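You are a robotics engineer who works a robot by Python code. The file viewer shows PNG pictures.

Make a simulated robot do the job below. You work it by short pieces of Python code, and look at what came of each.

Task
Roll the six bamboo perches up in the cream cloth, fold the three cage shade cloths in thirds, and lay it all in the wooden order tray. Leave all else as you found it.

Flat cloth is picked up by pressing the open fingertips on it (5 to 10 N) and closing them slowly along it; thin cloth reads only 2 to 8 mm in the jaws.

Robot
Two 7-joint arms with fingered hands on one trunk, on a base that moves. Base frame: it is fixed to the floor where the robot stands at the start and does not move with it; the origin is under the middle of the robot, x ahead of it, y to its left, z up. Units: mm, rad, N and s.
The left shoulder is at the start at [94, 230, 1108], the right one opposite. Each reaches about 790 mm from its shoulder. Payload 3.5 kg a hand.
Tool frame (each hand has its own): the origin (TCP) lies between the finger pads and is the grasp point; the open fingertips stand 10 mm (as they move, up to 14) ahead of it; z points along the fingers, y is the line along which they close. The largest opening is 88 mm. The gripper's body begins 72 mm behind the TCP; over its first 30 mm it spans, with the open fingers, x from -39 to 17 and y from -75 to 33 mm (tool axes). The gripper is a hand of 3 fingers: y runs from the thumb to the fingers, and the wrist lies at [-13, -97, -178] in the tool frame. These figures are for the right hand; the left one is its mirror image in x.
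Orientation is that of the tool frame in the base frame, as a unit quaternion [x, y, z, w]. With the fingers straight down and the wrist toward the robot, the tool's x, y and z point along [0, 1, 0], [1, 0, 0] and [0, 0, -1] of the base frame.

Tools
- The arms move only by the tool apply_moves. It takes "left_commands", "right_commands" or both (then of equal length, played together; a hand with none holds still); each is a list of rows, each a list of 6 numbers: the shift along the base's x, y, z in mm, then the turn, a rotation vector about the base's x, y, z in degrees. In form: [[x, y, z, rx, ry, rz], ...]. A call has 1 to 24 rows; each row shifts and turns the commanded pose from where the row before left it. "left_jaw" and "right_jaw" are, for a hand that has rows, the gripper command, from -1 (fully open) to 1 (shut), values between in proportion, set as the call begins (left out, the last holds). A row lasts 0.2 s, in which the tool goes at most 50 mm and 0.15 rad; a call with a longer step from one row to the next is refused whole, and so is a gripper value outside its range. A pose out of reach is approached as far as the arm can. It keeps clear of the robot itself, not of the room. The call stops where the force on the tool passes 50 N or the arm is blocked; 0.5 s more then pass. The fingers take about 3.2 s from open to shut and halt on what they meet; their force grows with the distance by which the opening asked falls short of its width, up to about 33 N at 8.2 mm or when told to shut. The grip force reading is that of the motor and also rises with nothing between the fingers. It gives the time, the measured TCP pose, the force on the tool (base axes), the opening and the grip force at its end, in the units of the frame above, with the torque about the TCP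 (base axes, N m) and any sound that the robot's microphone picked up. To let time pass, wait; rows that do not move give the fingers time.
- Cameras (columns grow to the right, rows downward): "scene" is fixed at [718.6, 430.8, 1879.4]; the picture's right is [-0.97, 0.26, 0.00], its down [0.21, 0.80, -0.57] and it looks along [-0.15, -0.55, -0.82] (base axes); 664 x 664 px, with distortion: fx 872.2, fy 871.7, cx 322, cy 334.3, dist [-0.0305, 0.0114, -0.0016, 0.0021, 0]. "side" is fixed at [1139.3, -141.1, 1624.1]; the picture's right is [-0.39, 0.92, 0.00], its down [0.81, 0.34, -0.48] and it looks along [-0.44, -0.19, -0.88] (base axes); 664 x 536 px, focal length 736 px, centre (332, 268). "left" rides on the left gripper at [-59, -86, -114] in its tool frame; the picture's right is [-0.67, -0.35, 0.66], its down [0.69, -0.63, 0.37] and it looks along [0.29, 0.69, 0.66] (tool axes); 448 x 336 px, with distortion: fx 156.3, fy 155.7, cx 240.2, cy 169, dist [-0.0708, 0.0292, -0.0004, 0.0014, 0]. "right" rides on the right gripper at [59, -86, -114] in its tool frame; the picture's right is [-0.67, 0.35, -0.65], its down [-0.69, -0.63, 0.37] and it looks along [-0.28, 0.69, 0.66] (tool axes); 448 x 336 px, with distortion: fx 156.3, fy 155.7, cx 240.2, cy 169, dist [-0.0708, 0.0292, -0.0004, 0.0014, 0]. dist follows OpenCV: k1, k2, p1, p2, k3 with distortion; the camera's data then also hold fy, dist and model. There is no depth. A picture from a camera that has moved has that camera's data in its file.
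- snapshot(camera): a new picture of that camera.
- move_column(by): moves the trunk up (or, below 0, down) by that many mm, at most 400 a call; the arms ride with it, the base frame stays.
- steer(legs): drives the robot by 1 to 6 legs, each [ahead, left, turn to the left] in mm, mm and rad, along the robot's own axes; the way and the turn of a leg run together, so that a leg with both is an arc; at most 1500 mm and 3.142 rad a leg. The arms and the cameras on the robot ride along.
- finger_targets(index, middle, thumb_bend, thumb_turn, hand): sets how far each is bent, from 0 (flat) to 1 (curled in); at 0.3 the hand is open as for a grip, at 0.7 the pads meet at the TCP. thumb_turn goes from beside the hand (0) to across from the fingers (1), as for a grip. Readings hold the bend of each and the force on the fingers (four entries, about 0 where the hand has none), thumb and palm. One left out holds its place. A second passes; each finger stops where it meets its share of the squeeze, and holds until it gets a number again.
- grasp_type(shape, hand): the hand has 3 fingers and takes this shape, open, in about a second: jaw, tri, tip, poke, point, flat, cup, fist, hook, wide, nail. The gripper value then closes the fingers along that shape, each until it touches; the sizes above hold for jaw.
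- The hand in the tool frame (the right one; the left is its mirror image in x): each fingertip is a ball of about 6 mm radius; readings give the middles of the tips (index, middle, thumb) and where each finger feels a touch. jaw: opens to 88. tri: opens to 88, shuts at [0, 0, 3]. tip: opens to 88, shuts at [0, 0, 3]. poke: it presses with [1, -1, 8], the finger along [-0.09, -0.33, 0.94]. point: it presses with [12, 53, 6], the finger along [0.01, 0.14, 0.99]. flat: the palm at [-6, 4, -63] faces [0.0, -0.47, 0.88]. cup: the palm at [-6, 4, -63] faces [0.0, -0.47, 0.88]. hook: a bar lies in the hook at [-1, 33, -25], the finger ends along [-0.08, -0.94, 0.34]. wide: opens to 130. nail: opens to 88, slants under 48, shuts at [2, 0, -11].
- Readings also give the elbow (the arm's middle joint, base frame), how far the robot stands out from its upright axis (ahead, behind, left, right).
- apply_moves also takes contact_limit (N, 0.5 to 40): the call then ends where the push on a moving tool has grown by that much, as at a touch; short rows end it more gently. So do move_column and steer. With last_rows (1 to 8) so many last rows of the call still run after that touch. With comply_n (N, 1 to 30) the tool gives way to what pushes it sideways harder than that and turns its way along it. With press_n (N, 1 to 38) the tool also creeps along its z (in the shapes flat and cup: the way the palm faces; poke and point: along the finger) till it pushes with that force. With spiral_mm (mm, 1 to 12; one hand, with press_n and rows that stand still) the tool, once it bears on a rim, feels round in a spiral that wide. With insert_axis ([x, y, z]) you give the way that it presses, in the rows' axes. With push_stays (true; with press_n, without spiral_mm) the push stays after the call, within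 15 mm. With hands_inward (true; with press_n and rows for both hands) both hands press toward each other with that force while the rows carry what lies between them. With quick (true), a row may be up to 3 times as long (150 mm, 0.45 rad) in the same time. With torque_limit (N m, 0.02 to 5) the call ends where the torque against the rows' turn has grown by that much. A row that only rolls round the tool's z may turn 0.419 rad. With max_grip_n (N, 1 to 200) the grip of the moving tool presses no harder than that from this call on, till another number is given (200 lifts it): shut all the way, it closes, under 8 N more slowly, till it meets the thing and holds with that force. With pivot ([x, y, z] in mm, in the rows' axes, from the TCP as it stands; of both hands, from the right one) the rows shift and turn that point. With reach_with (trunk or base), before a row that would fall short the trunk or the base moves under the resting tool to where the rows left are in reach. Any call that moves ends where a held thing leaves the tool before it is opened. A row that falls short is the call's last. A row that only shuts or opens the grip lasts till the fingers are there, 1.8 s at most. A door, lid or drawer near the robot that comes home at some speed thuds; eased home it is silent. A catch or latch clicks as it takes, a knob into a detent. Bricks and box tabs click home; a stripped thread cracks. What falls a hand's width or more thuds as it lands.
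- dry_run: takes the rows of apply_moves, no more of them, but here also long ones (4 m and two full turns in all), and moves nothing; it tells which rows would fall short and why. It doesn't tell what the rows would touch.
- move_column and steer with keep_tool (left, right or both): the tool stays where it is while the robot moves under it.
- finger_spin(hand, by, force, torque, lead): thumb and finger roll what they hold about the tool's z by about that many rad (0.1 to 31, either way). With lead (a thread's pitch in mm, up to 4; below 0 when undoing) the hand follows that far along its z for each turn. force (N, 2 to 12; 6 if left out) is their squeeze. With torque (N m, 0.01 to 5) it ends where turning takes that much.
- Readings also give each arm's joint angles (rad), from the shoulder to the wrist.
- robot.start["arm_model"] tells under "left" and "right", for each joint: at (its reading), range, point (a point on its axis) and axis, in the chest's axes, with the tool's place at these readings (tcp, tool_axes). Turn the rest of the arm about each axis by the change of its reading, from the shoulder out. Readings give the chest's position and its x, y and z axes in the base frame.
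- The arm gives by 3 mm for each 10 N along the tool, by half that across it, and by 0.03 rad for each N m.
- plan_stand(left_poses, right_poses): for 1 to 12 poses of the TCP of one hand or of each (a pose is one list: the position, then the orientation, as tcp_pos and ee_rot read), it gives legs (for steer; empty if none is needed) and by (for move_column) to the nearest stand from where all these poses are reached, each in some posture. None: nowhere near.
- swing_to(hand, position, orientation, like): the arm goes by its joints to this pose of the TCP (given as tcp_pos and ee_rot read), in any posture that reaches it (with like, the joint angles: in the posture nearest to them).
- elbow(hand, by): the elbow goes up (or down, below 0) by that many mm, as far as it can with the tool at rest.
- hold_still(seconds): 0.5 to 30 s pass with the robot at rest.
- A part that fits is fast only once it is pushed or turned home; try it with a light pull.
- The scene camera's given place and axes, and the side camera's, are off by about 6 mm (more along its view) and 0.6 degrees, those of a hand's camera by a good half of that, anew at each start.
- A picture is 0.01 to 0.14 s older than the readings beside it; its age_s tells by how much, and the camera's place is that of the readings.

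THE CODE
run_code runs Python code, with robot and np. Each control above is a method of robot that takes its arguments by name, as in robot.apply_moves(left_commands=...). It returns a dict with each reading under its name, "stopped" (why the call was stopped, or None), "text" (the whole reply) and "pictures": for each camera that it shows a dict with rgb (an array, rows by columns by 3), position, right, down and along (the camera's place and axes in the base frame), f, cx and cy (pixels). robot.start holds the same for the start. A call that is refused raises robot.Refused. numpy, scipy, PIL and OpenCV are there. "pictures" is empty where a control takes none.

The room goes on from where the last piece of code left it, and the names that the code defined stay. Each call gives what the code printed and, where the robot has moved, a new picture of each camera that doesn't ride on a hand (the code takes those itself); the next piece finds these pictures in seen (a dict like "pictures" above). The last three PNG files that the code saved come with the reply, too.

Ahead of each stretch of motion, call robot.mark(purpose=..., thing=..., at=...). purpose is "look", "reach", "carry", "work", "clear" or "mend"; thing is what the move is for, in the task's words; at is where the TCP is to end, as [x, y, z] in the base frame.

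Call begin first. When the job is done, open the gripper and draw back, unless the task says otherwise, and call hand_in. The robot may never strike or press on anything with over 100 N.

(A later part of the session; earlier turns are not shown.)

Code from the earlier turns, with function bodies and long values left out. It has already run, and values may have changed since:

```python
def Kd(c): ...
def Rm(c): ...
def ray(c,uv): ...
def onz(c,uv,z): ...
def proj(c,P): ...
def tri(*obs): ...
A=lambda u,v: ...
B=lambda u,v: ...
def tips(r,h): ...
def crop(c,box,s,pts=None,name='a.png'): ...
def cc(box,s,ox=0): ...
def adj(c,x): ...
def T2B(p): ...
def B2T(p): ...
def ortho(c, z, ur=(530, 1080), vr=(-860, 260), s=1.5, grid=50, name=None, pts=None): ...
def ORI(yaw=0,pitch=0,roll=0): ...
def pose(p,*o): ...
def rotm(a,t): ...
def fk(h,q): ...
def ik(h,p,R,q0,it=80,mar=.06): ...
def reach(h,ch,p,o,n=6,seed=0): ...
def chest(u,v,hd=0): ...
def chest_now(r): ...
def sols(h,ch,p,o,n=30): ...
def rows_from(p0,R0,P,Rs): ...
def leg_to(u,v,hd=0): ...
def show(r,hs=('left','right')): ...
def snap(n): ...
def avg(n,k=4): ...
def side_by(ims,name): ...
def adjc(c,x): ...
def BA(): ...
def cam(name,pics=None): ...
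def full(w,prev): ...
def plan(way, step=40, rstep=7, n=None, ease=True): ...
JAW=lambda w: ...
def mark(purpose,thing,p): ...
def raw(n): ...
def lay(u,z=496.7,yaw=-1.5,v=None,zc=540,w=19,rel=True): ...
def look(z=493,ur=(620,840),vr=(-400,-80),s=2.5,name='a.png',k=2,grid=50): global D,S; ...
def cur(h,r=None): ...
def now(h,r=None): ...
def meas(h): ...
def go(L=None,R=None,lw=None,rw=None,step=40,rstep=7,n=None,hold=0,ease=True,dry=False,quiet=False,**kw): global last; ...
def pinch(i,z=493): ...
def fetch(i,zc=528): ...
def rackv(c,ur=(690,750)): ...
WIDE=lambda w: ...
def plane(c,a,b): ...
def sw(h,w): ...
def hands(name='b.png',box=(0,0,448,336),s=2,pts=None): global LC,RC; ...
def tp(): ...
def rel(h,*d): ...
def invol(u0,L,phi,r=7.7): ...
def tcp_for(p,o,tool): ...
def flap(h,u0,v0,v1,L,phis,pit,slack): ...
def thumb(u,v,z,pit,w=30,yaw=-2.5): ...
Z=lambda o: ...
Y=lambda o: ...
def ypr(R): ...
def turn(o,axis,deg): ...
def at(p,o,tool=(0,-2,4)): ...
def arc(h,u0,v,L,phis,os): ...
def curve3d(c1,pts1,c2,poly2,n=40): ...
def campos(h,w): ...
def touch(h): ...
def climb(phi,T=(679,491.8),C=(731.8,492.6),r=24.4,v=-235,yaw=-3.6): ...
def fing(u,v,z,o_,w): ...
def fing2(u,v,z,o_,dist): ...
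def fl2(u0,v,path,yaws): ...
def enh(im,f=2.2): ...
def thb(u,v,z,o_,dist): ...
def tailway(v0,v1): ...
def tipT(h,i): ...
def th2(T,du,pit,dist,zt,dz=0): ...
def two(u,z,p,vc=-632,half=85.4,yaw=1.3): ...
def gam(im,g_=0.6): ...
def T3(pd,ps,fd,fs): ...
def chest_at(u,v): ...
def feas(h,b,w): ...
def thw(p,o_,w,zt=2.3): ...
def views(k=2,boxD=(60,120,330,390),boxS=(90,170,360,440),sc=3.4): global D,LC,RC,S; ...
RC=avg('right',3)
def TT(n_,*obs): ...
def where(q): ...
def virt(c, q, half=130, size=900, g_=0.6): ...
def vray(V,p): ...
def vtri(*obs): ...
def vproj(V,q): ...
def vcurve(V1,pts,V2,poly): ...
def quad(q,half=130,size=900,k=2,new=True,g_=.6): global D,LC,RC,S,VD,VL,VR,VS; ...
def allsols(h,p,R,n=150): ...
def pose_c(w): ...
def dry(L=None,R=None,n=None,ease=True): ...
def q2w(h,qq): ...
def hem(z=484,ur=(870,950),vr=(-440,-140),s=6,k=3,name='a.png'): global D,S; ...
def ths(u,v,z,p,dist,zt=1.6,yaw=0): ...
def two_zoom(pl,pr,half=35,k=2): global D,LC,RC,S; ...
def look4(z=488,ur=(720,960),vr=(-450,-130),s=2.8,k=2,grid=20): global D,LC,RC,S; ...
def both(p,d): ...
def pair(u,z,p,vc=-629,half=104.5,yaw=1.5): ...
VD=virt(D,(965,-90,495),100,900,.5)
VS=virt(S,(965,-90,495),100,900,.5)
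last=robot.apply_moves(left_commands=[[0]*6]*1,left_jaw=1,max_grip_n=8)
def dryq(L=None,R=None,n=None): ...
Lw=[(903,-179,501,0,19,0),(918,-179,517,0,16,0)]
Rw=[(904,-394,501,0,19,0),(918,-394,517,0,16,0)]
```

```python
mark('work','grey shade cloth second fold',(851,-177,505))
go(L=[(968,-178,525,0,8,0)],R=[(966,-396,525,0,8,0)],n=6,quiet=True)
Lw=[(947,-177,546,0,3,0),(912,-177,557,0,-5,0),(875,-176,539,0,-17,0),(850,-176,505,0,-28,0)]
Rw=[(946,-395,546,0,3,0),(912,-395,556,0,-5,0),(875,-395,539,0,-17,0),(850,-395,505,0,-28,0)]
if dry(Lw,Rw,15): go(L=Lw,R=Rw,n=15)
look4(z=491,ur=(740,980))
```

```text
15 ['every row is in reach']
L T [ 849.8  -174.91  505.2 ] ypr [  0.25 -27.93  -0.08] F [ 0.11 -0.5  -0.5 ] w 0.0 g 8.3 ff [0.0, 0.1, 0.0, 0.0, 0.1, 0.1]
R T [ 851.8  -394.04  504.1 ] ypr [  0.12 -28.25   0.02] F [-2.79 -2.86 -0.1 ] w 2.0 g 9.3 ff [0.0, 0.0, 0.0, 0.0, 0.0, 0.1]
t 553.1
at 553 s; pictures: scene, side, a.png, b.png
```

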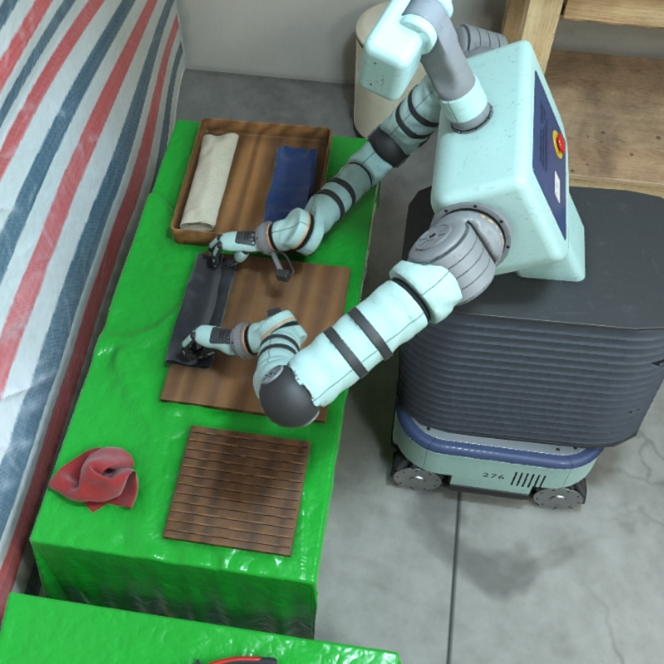

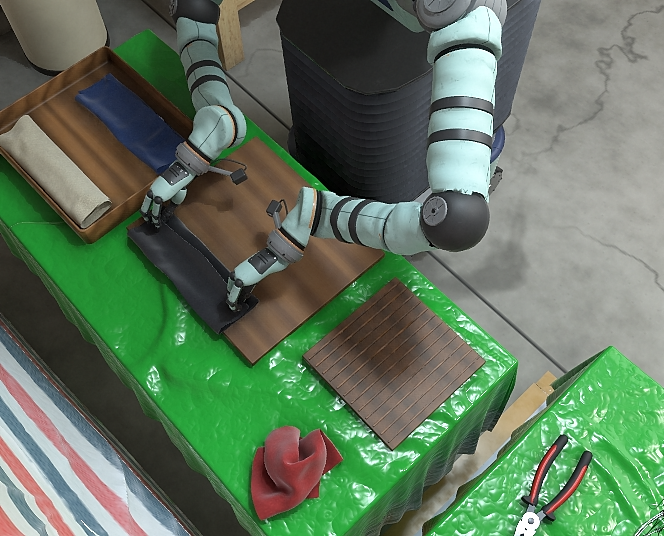

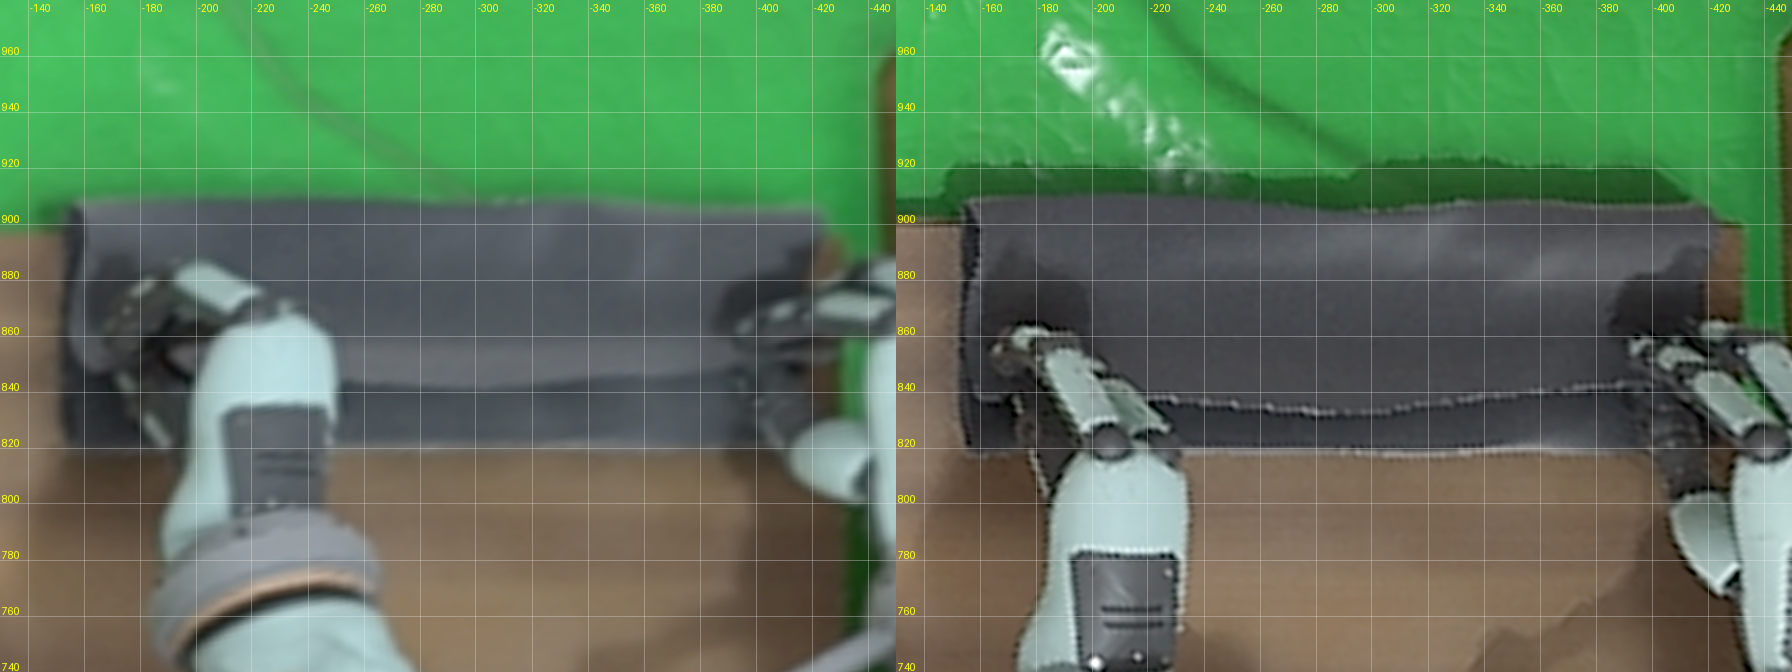

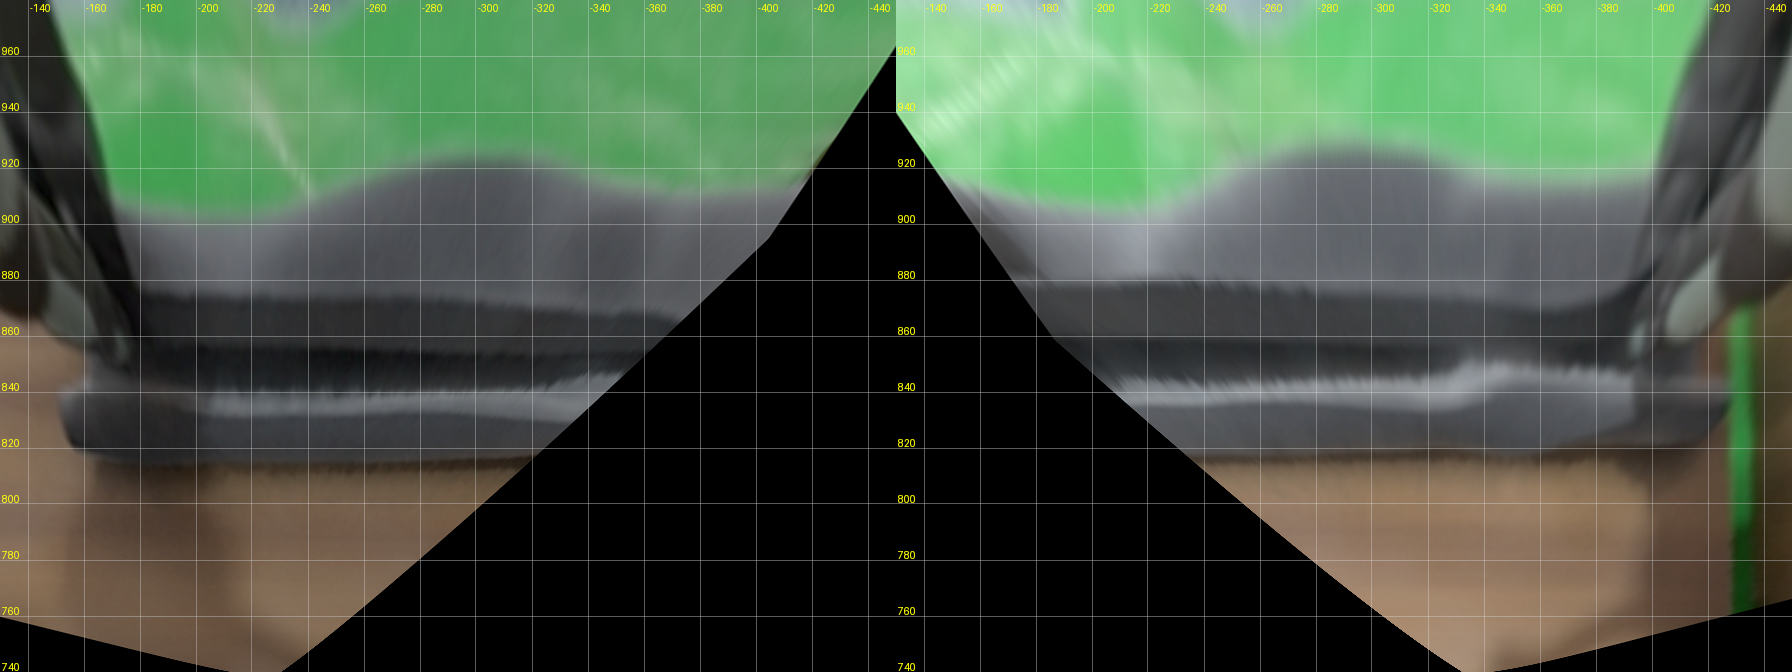

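```python
mark('clear','grey shade cloth',(842,-176,513))
go(L=[(842,-176,513,0,-27,0)],R=[(842,-395,513,0,-27,0)],lw=29,rw=29,n=4,quiet=True)
Lw=[(848,-178,535,0,-18,0),(880,-182,535,0,-2,0),ths(879,-184,511,10,41.5)]
Rw=[(848,-395,535,0,-18,0),(880,-395,535,0,-2,0),ths(878,-395,511,10,41.5)]
mark('reach','folded grey shade cloth',Lw[-1])
go(L=Lw,R=Rw,n=10)
print([tipT(h,i).round(1) for h in('left','right') for i in range(3)])
look4(z=491,ur=(740,980))
```

```text
L T [ 899.9  -182.93  509.4 ] ypr [ 0.06  9.71 -0.37] F [ 0.7  -0.35 -0.3 ] w 29.7 g 0.0 ff [0.0, 0.0, 0.0, 0.1, 0.0, 0.0]
R T [ 900.54 -393.7   508.6 ] ypr [0.19 9.7  0.06] F [-0.57 -1.45  0.6 ] w 29.1 g 0.1 ff [0.1, 0.0, 0.0, 0.0, 0.0, 0.0]
t 556.7
[array([ 920.6, -187.8,  503. ]), array([ 919.1, -172.4,  503.2]), array([ 878.6, -183.2,  511.2]), array([ 918.7, -388.2,  502.2]), array([ 920.7, -402.1,  501.8]), array([ 879.3, -394. ,  510.5])]
at 557 s; pictures: scene, side, a.png, b.png
```

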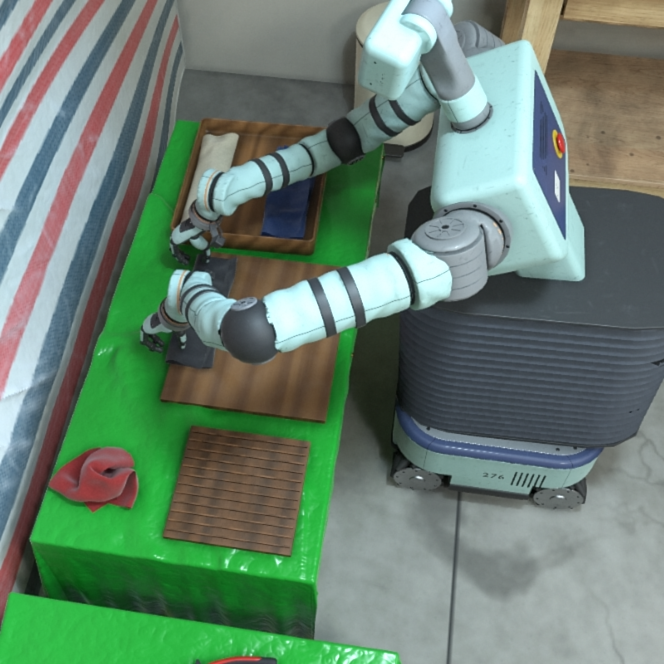

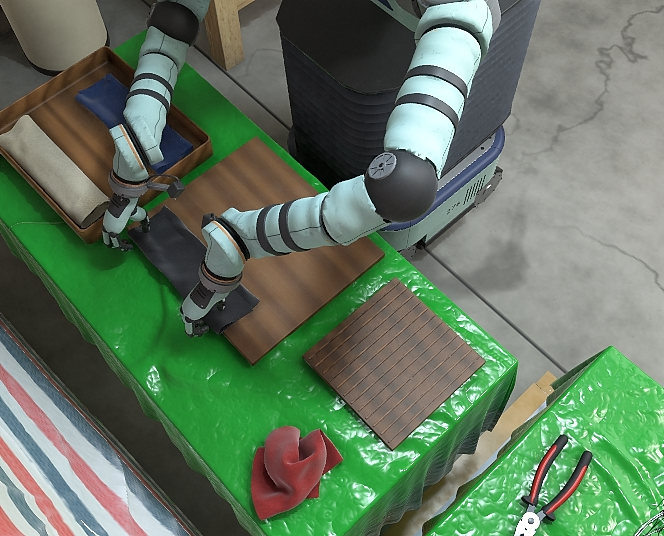

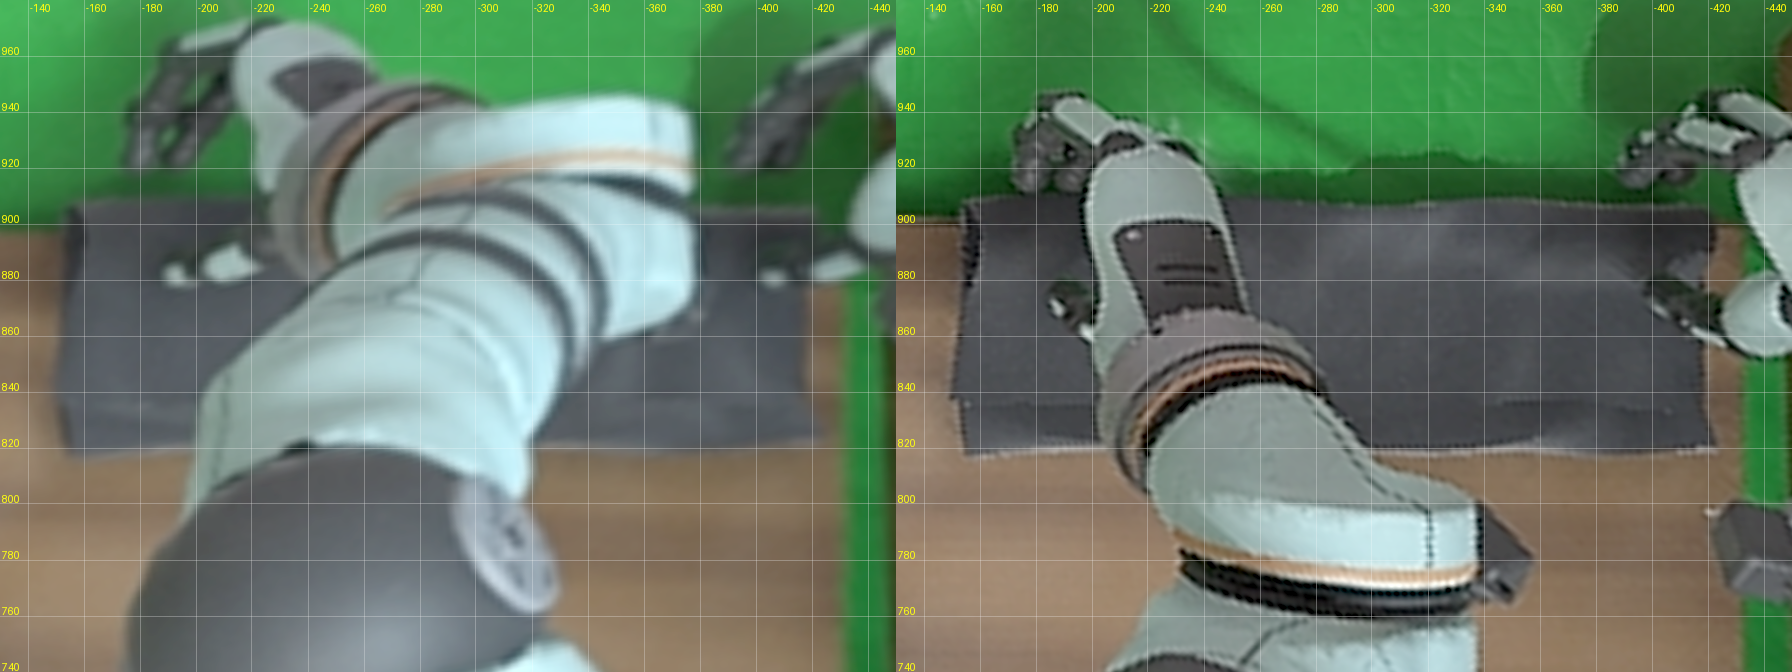

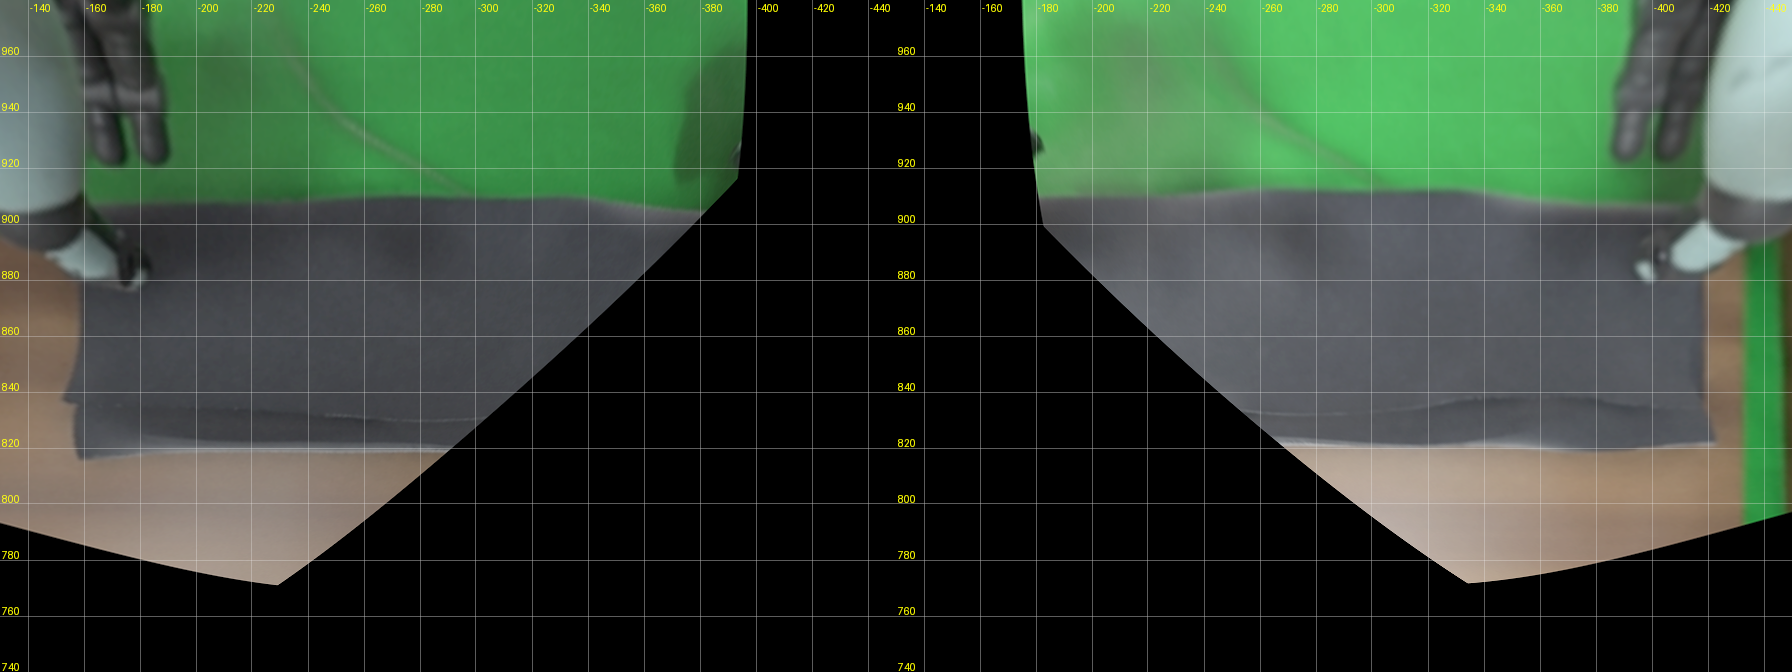

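```python
vl,vr=-185,-394
mark('reach','folded grey shade cloth',(895,vl,494))
go(L=[ths(878,vl,496,10,41.5),ths(878.5,vl,492.2,11,41.5),ths(883.5,vl,492.2,12,41.5)],R=[ths(875,vr,497,10,41),ths(875.5,vr,493,11,41),ths(882.5,vr,493,12,41)],n=7)
tl,tr=(883,491.8),(882.5,492.4)
a,b_=both(19.5,25.5);go(L=a,R=b_,lw=13,rw=13,n=4,max_grip_n=9)
print([tipT(h,i).round(1) for h in('left','right') for i in range(3)])
a,b_=both(3,25.5);go(L=a,R=b_,n=3)
print([tipT(h,i).round(1) for h in('left','right') for i in range(3)])
two_zoom((898,vl,490),(898,vr,490))
```

```text
L T [ 904.15 -183.91  490.1 ] ypr [ 0.13 11.9  -0.15] F [-0.62  0.93 -0.7 ] w 30.2 g 0.0 ff [0.1, 0.0, 0.0, 0.1, 0.0, 0.0]
R T [ 904.56 -392.92  490.1 ] ypr [ 0.32 12.03  0.09] F [-2.58 -3.09  3.2 ] w 30.0 g 0.0 ff [0.0, 0.1, 0.1, 0.1, 0.0, 0.0]
t 558.6
L T [ 895.73 -183.87  490.4 ] ypr [ 0.07 19.71 -0.03] F [ 0.33 -0.51  0.7 ] w 15.1 g 9.1 ff [0.1, 0.2, 0.0, 0.1, 0.0, 0.0]
R T [ 897.4  -392.01  490.4 ] ypr [ 0.27 19.28  0.01] F [-1.51 -4.04  3.6 ] w 14.3 g 7.2 ff [0.1, 0.0, 0.0, 0.1, 0.0, 0.1]
t 559.9
[array([ 904.5, -188.9,  485. ]), array([ 904.2, -175.1,  485.1]), array([ 889.7, -184.8,  492.5]), array([ 905.4, -387.1,  484.3]), array([ 906.5, -400.5,  484.1]), array([ 886.7, -393.5,  493.8])]
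L T [ 895.42 -183.9   493.8 ] ypr [-0.01  3.12 -0.15] F [0.84 0.58 2.7 ] w 12.6 g 0.8 ff [0.1, 0.0, 0.0, 0.0, 0.0, 0.1]
R T [ 897.2  -392.32  494.4 ] ypr [ 0.25  2.96 -0.11] F [-1.45 -2.93  2.7 ] w 12.3 g 0.4 ff [0.0, 0.0, 0.0, 0.0, 0.0, 0.1]
t 561.4
[array([ 906.7, -189.1,  490.3]), array([ 905. , -173.4,  490.3]), array([ 886.1, -185.1,  492.8]), array([ 906.6, -387.4,  490.8]), array([ 907.3, -401.5,  490.8]), array([ 884.2, -393.2,  492.9])]
at 561 s; pictures: scene, side, a.png, b.png
```

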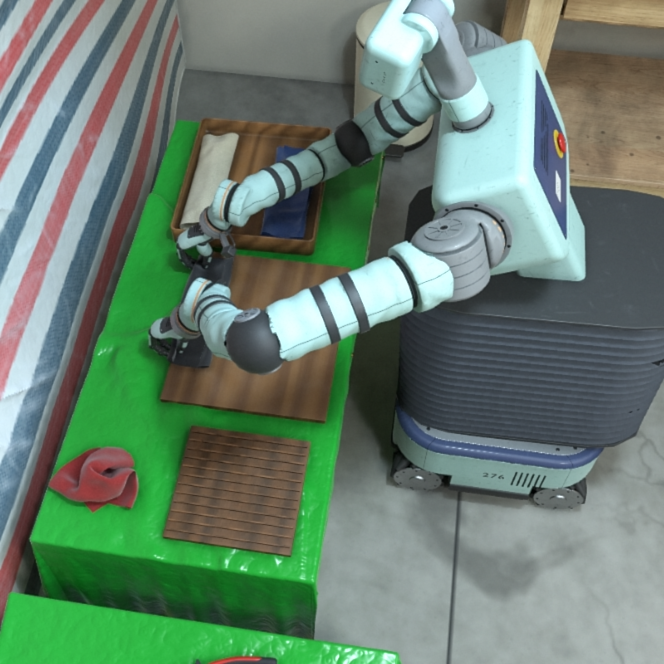

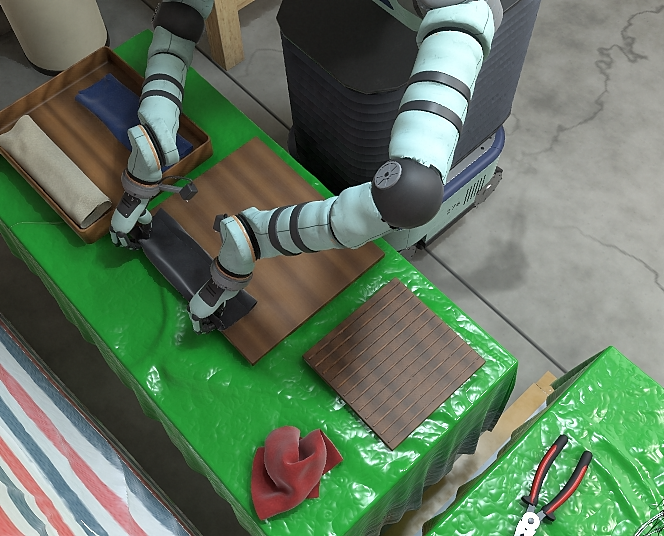

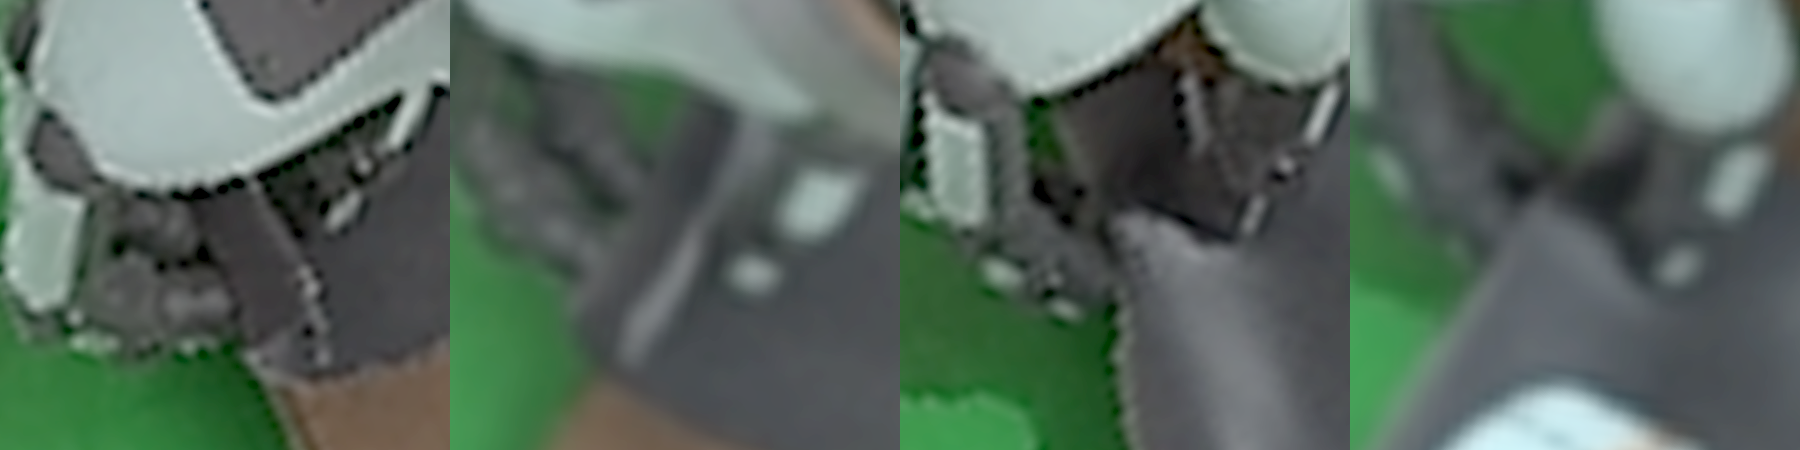

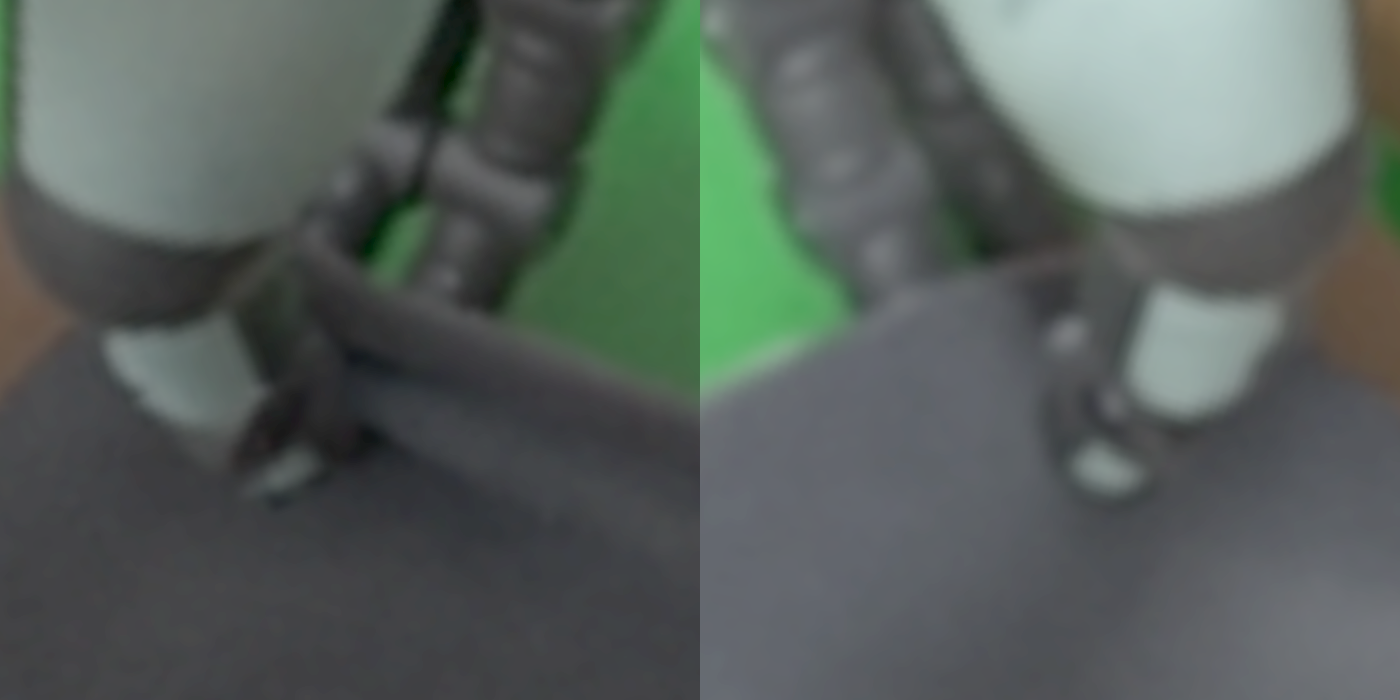

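```python
quad((898,-185,492),45,k=4,g_=.4)
side_by([VD['im'],VS['im']],'a.png')
Vr=virt(RC,(898,-230,495),70,900,.4)
side_by([VL['im'],Vr['im']],'b.png')
```

```text
at 561 s; pictures: a.png, b.png
```

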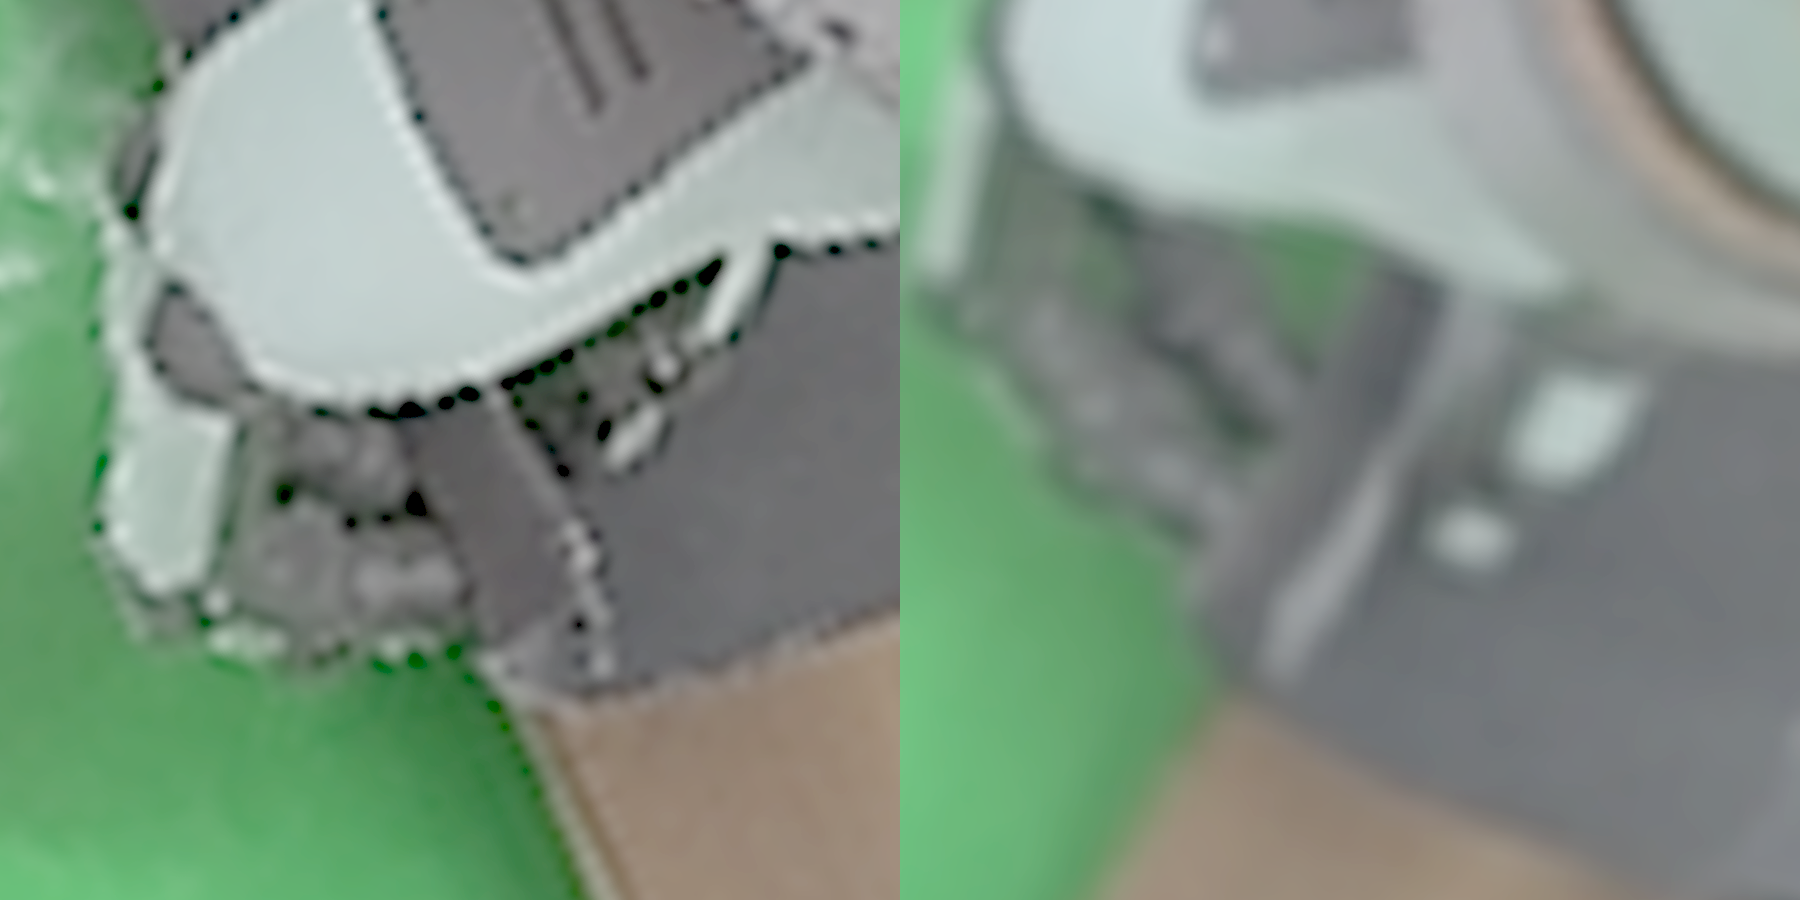

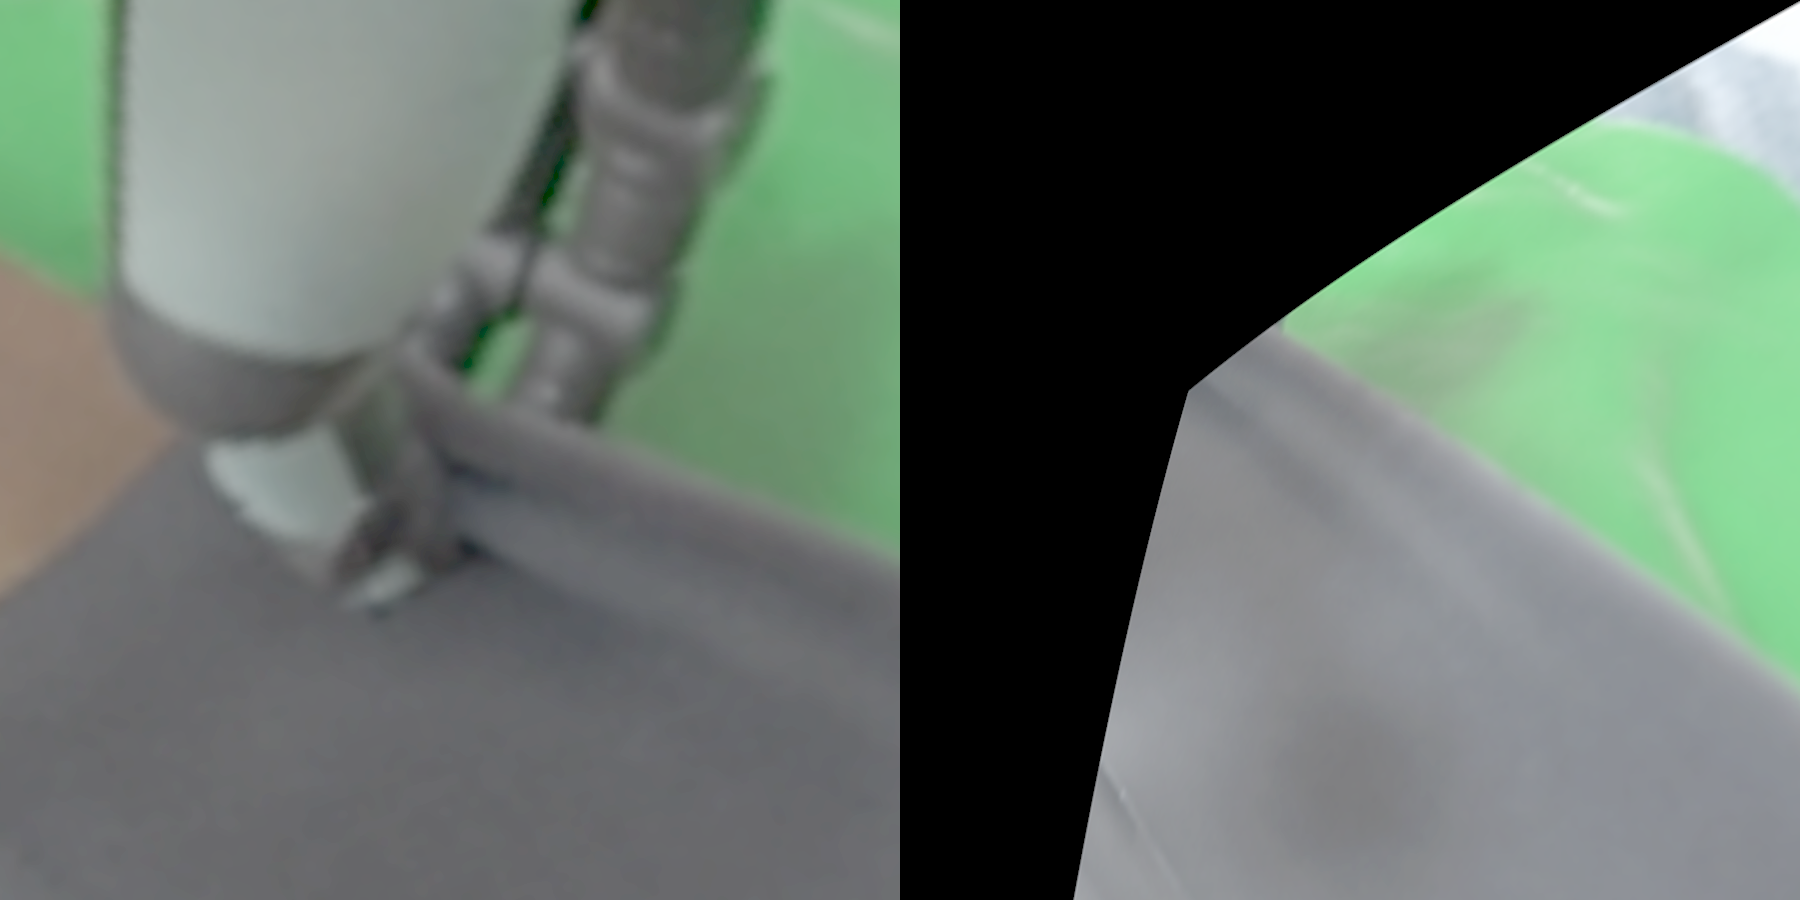

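```python
import inspect, linecache, time
mark('reach','grey shade cloth',(893,-185,494.5))
go(L=[(893,-185,494.5,0,6,0)],R=[(894.5,-394,494.5,0,6,0)],lw=0,rw=0,n=2,hold=2,max_grip_n=9)
two_zoom((893,-185,492),(895,-394,492),45)
```

```text
L T [ 892.74 -183.76  494.9 ] ypr [-0.11  5.75 -0.21] F [ 0.61 -0.39 -1.  ] w 8.4 g 8.4 ff [0.1, 0.0, 0.0, 0.0, 0.0, 0.0]
R T [ 896.08 -392.48  494.8 ] ypr [ 0.31  5.85 -0.13] F [-2.02 -1.87  0.8 ] w 10.9 g 8.8 ff [0.0, 0.0, 0.0, 0.1, 0.1, 0.0]
t 563.1
at 563 s; pictures: scene, side, a.png, b.png
```

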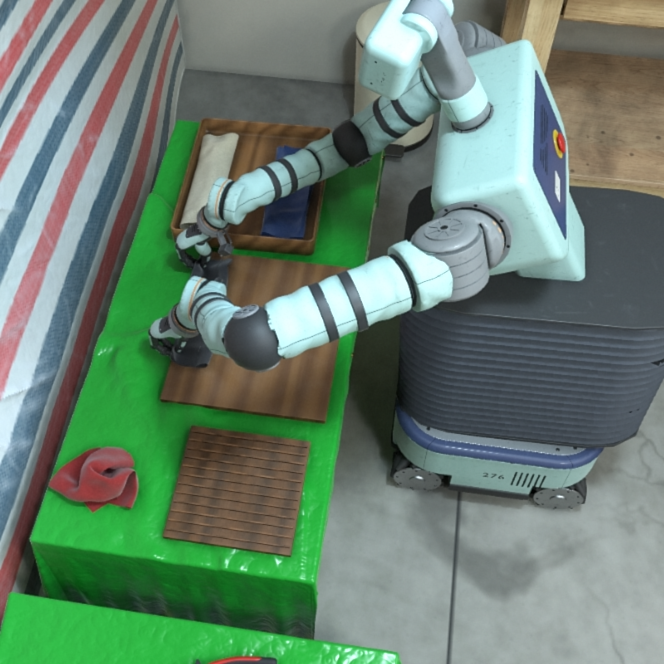

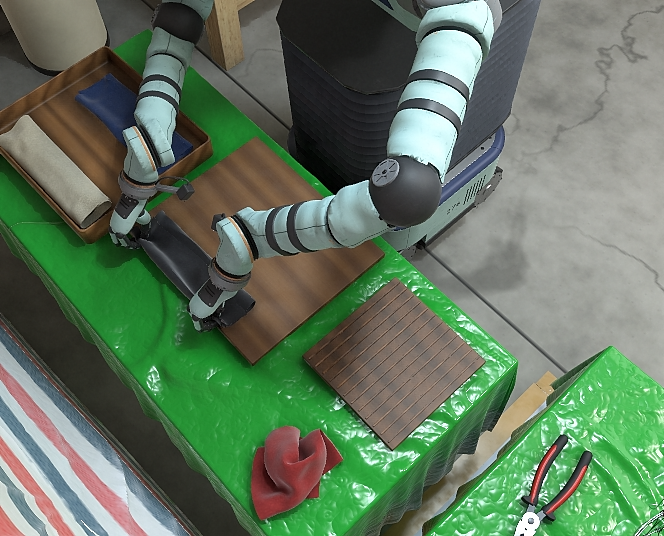

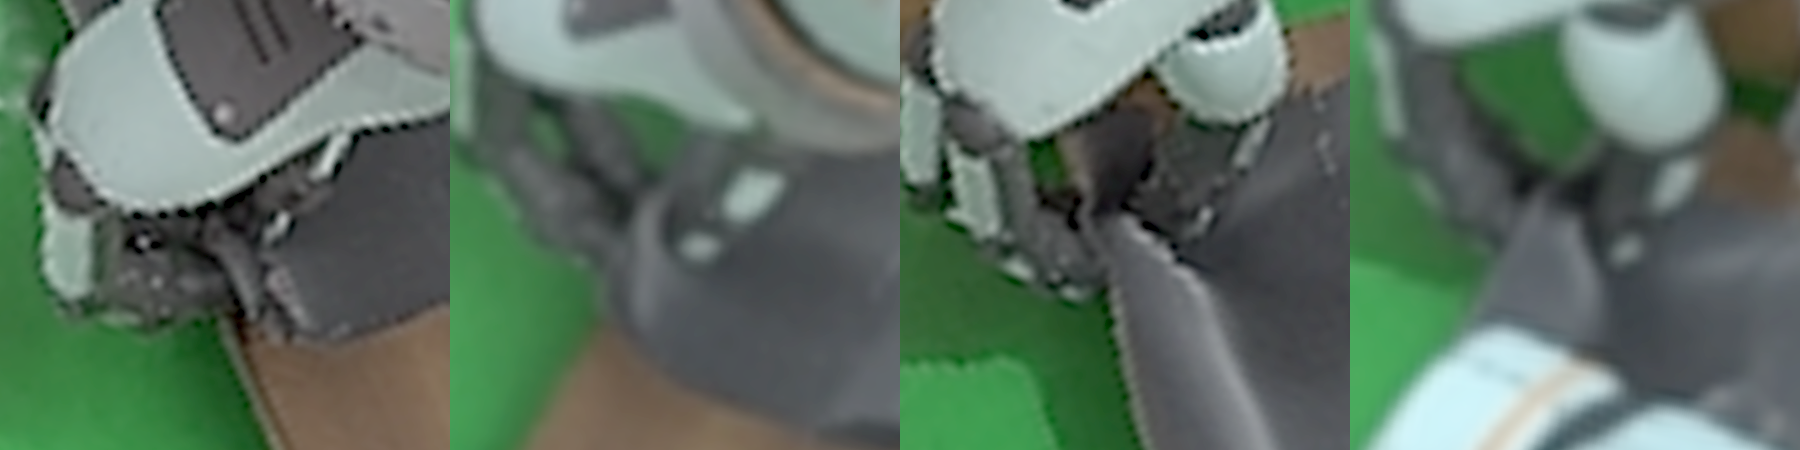

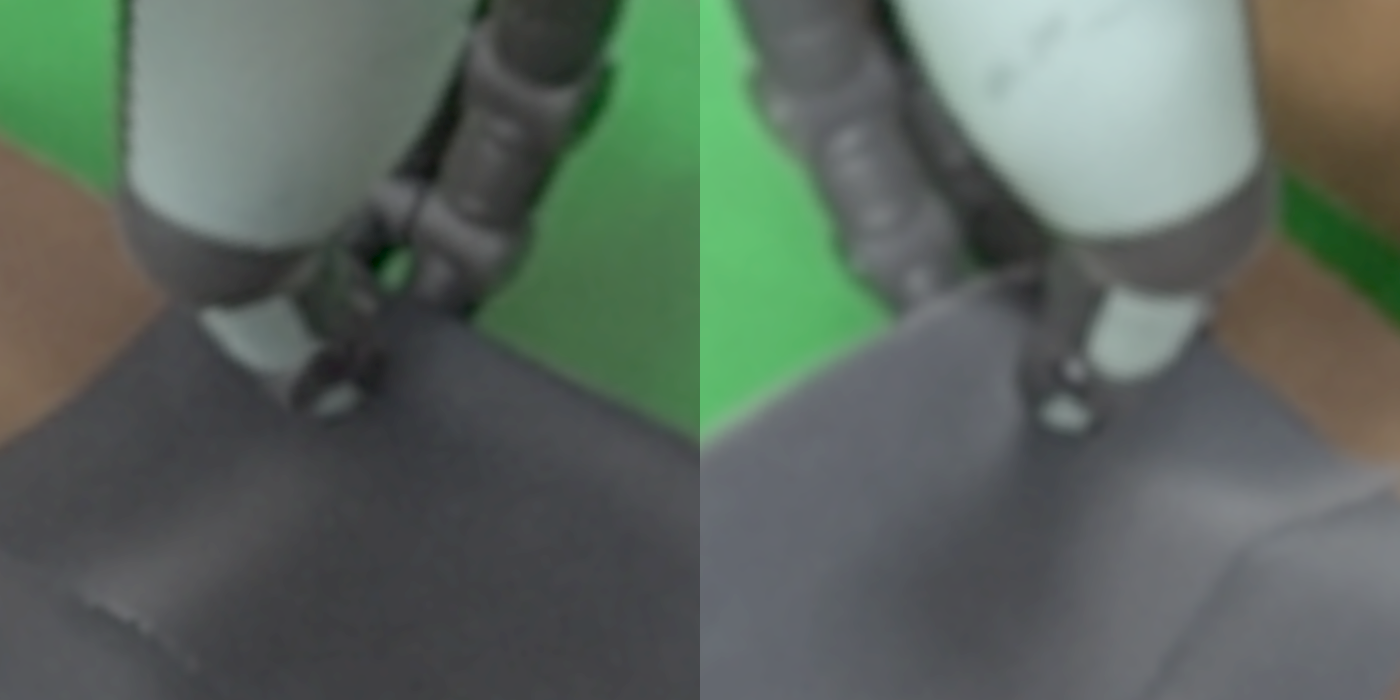

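```python
def pv(u,z,p): return (u,-185,z,0,p,0),(u+1.5,-394,z,0,p,0)
W=[pv(888,520,10),pv(866,556,8)]
mark('carry','grey shade cloth',(835,-290,610))
if dry([w[0] for w in W],[w[1] for w in W],8):
    go(L=[w[0] for w in W],R=[w[1] for w in W],n=8)
    quad((860,-290,520),170)
```

```text
8 ['every row is in reach']
L T [ 865.5  -183.88  556.1 ] ypr [ 0.11  8.17 -0.13] F [ 0.05  0.13 -1.4 ] w 8.1 g 9.4 ff [0.0, 0.0, 0.1, 0.0, 0.0, 0.0]
R T [ 869.42 -392.67  555.3 ] ypr [ 0.2   7.98 -0.25] F [-2.8  -2.09 -0.7 ] w 10.6 g 8.7 ff [0.0, 0.0, 0.1, 0.0, 0.0, 0.1]
t 565.3
at 565 s; pictures: scene, side, a.png, b.png
```

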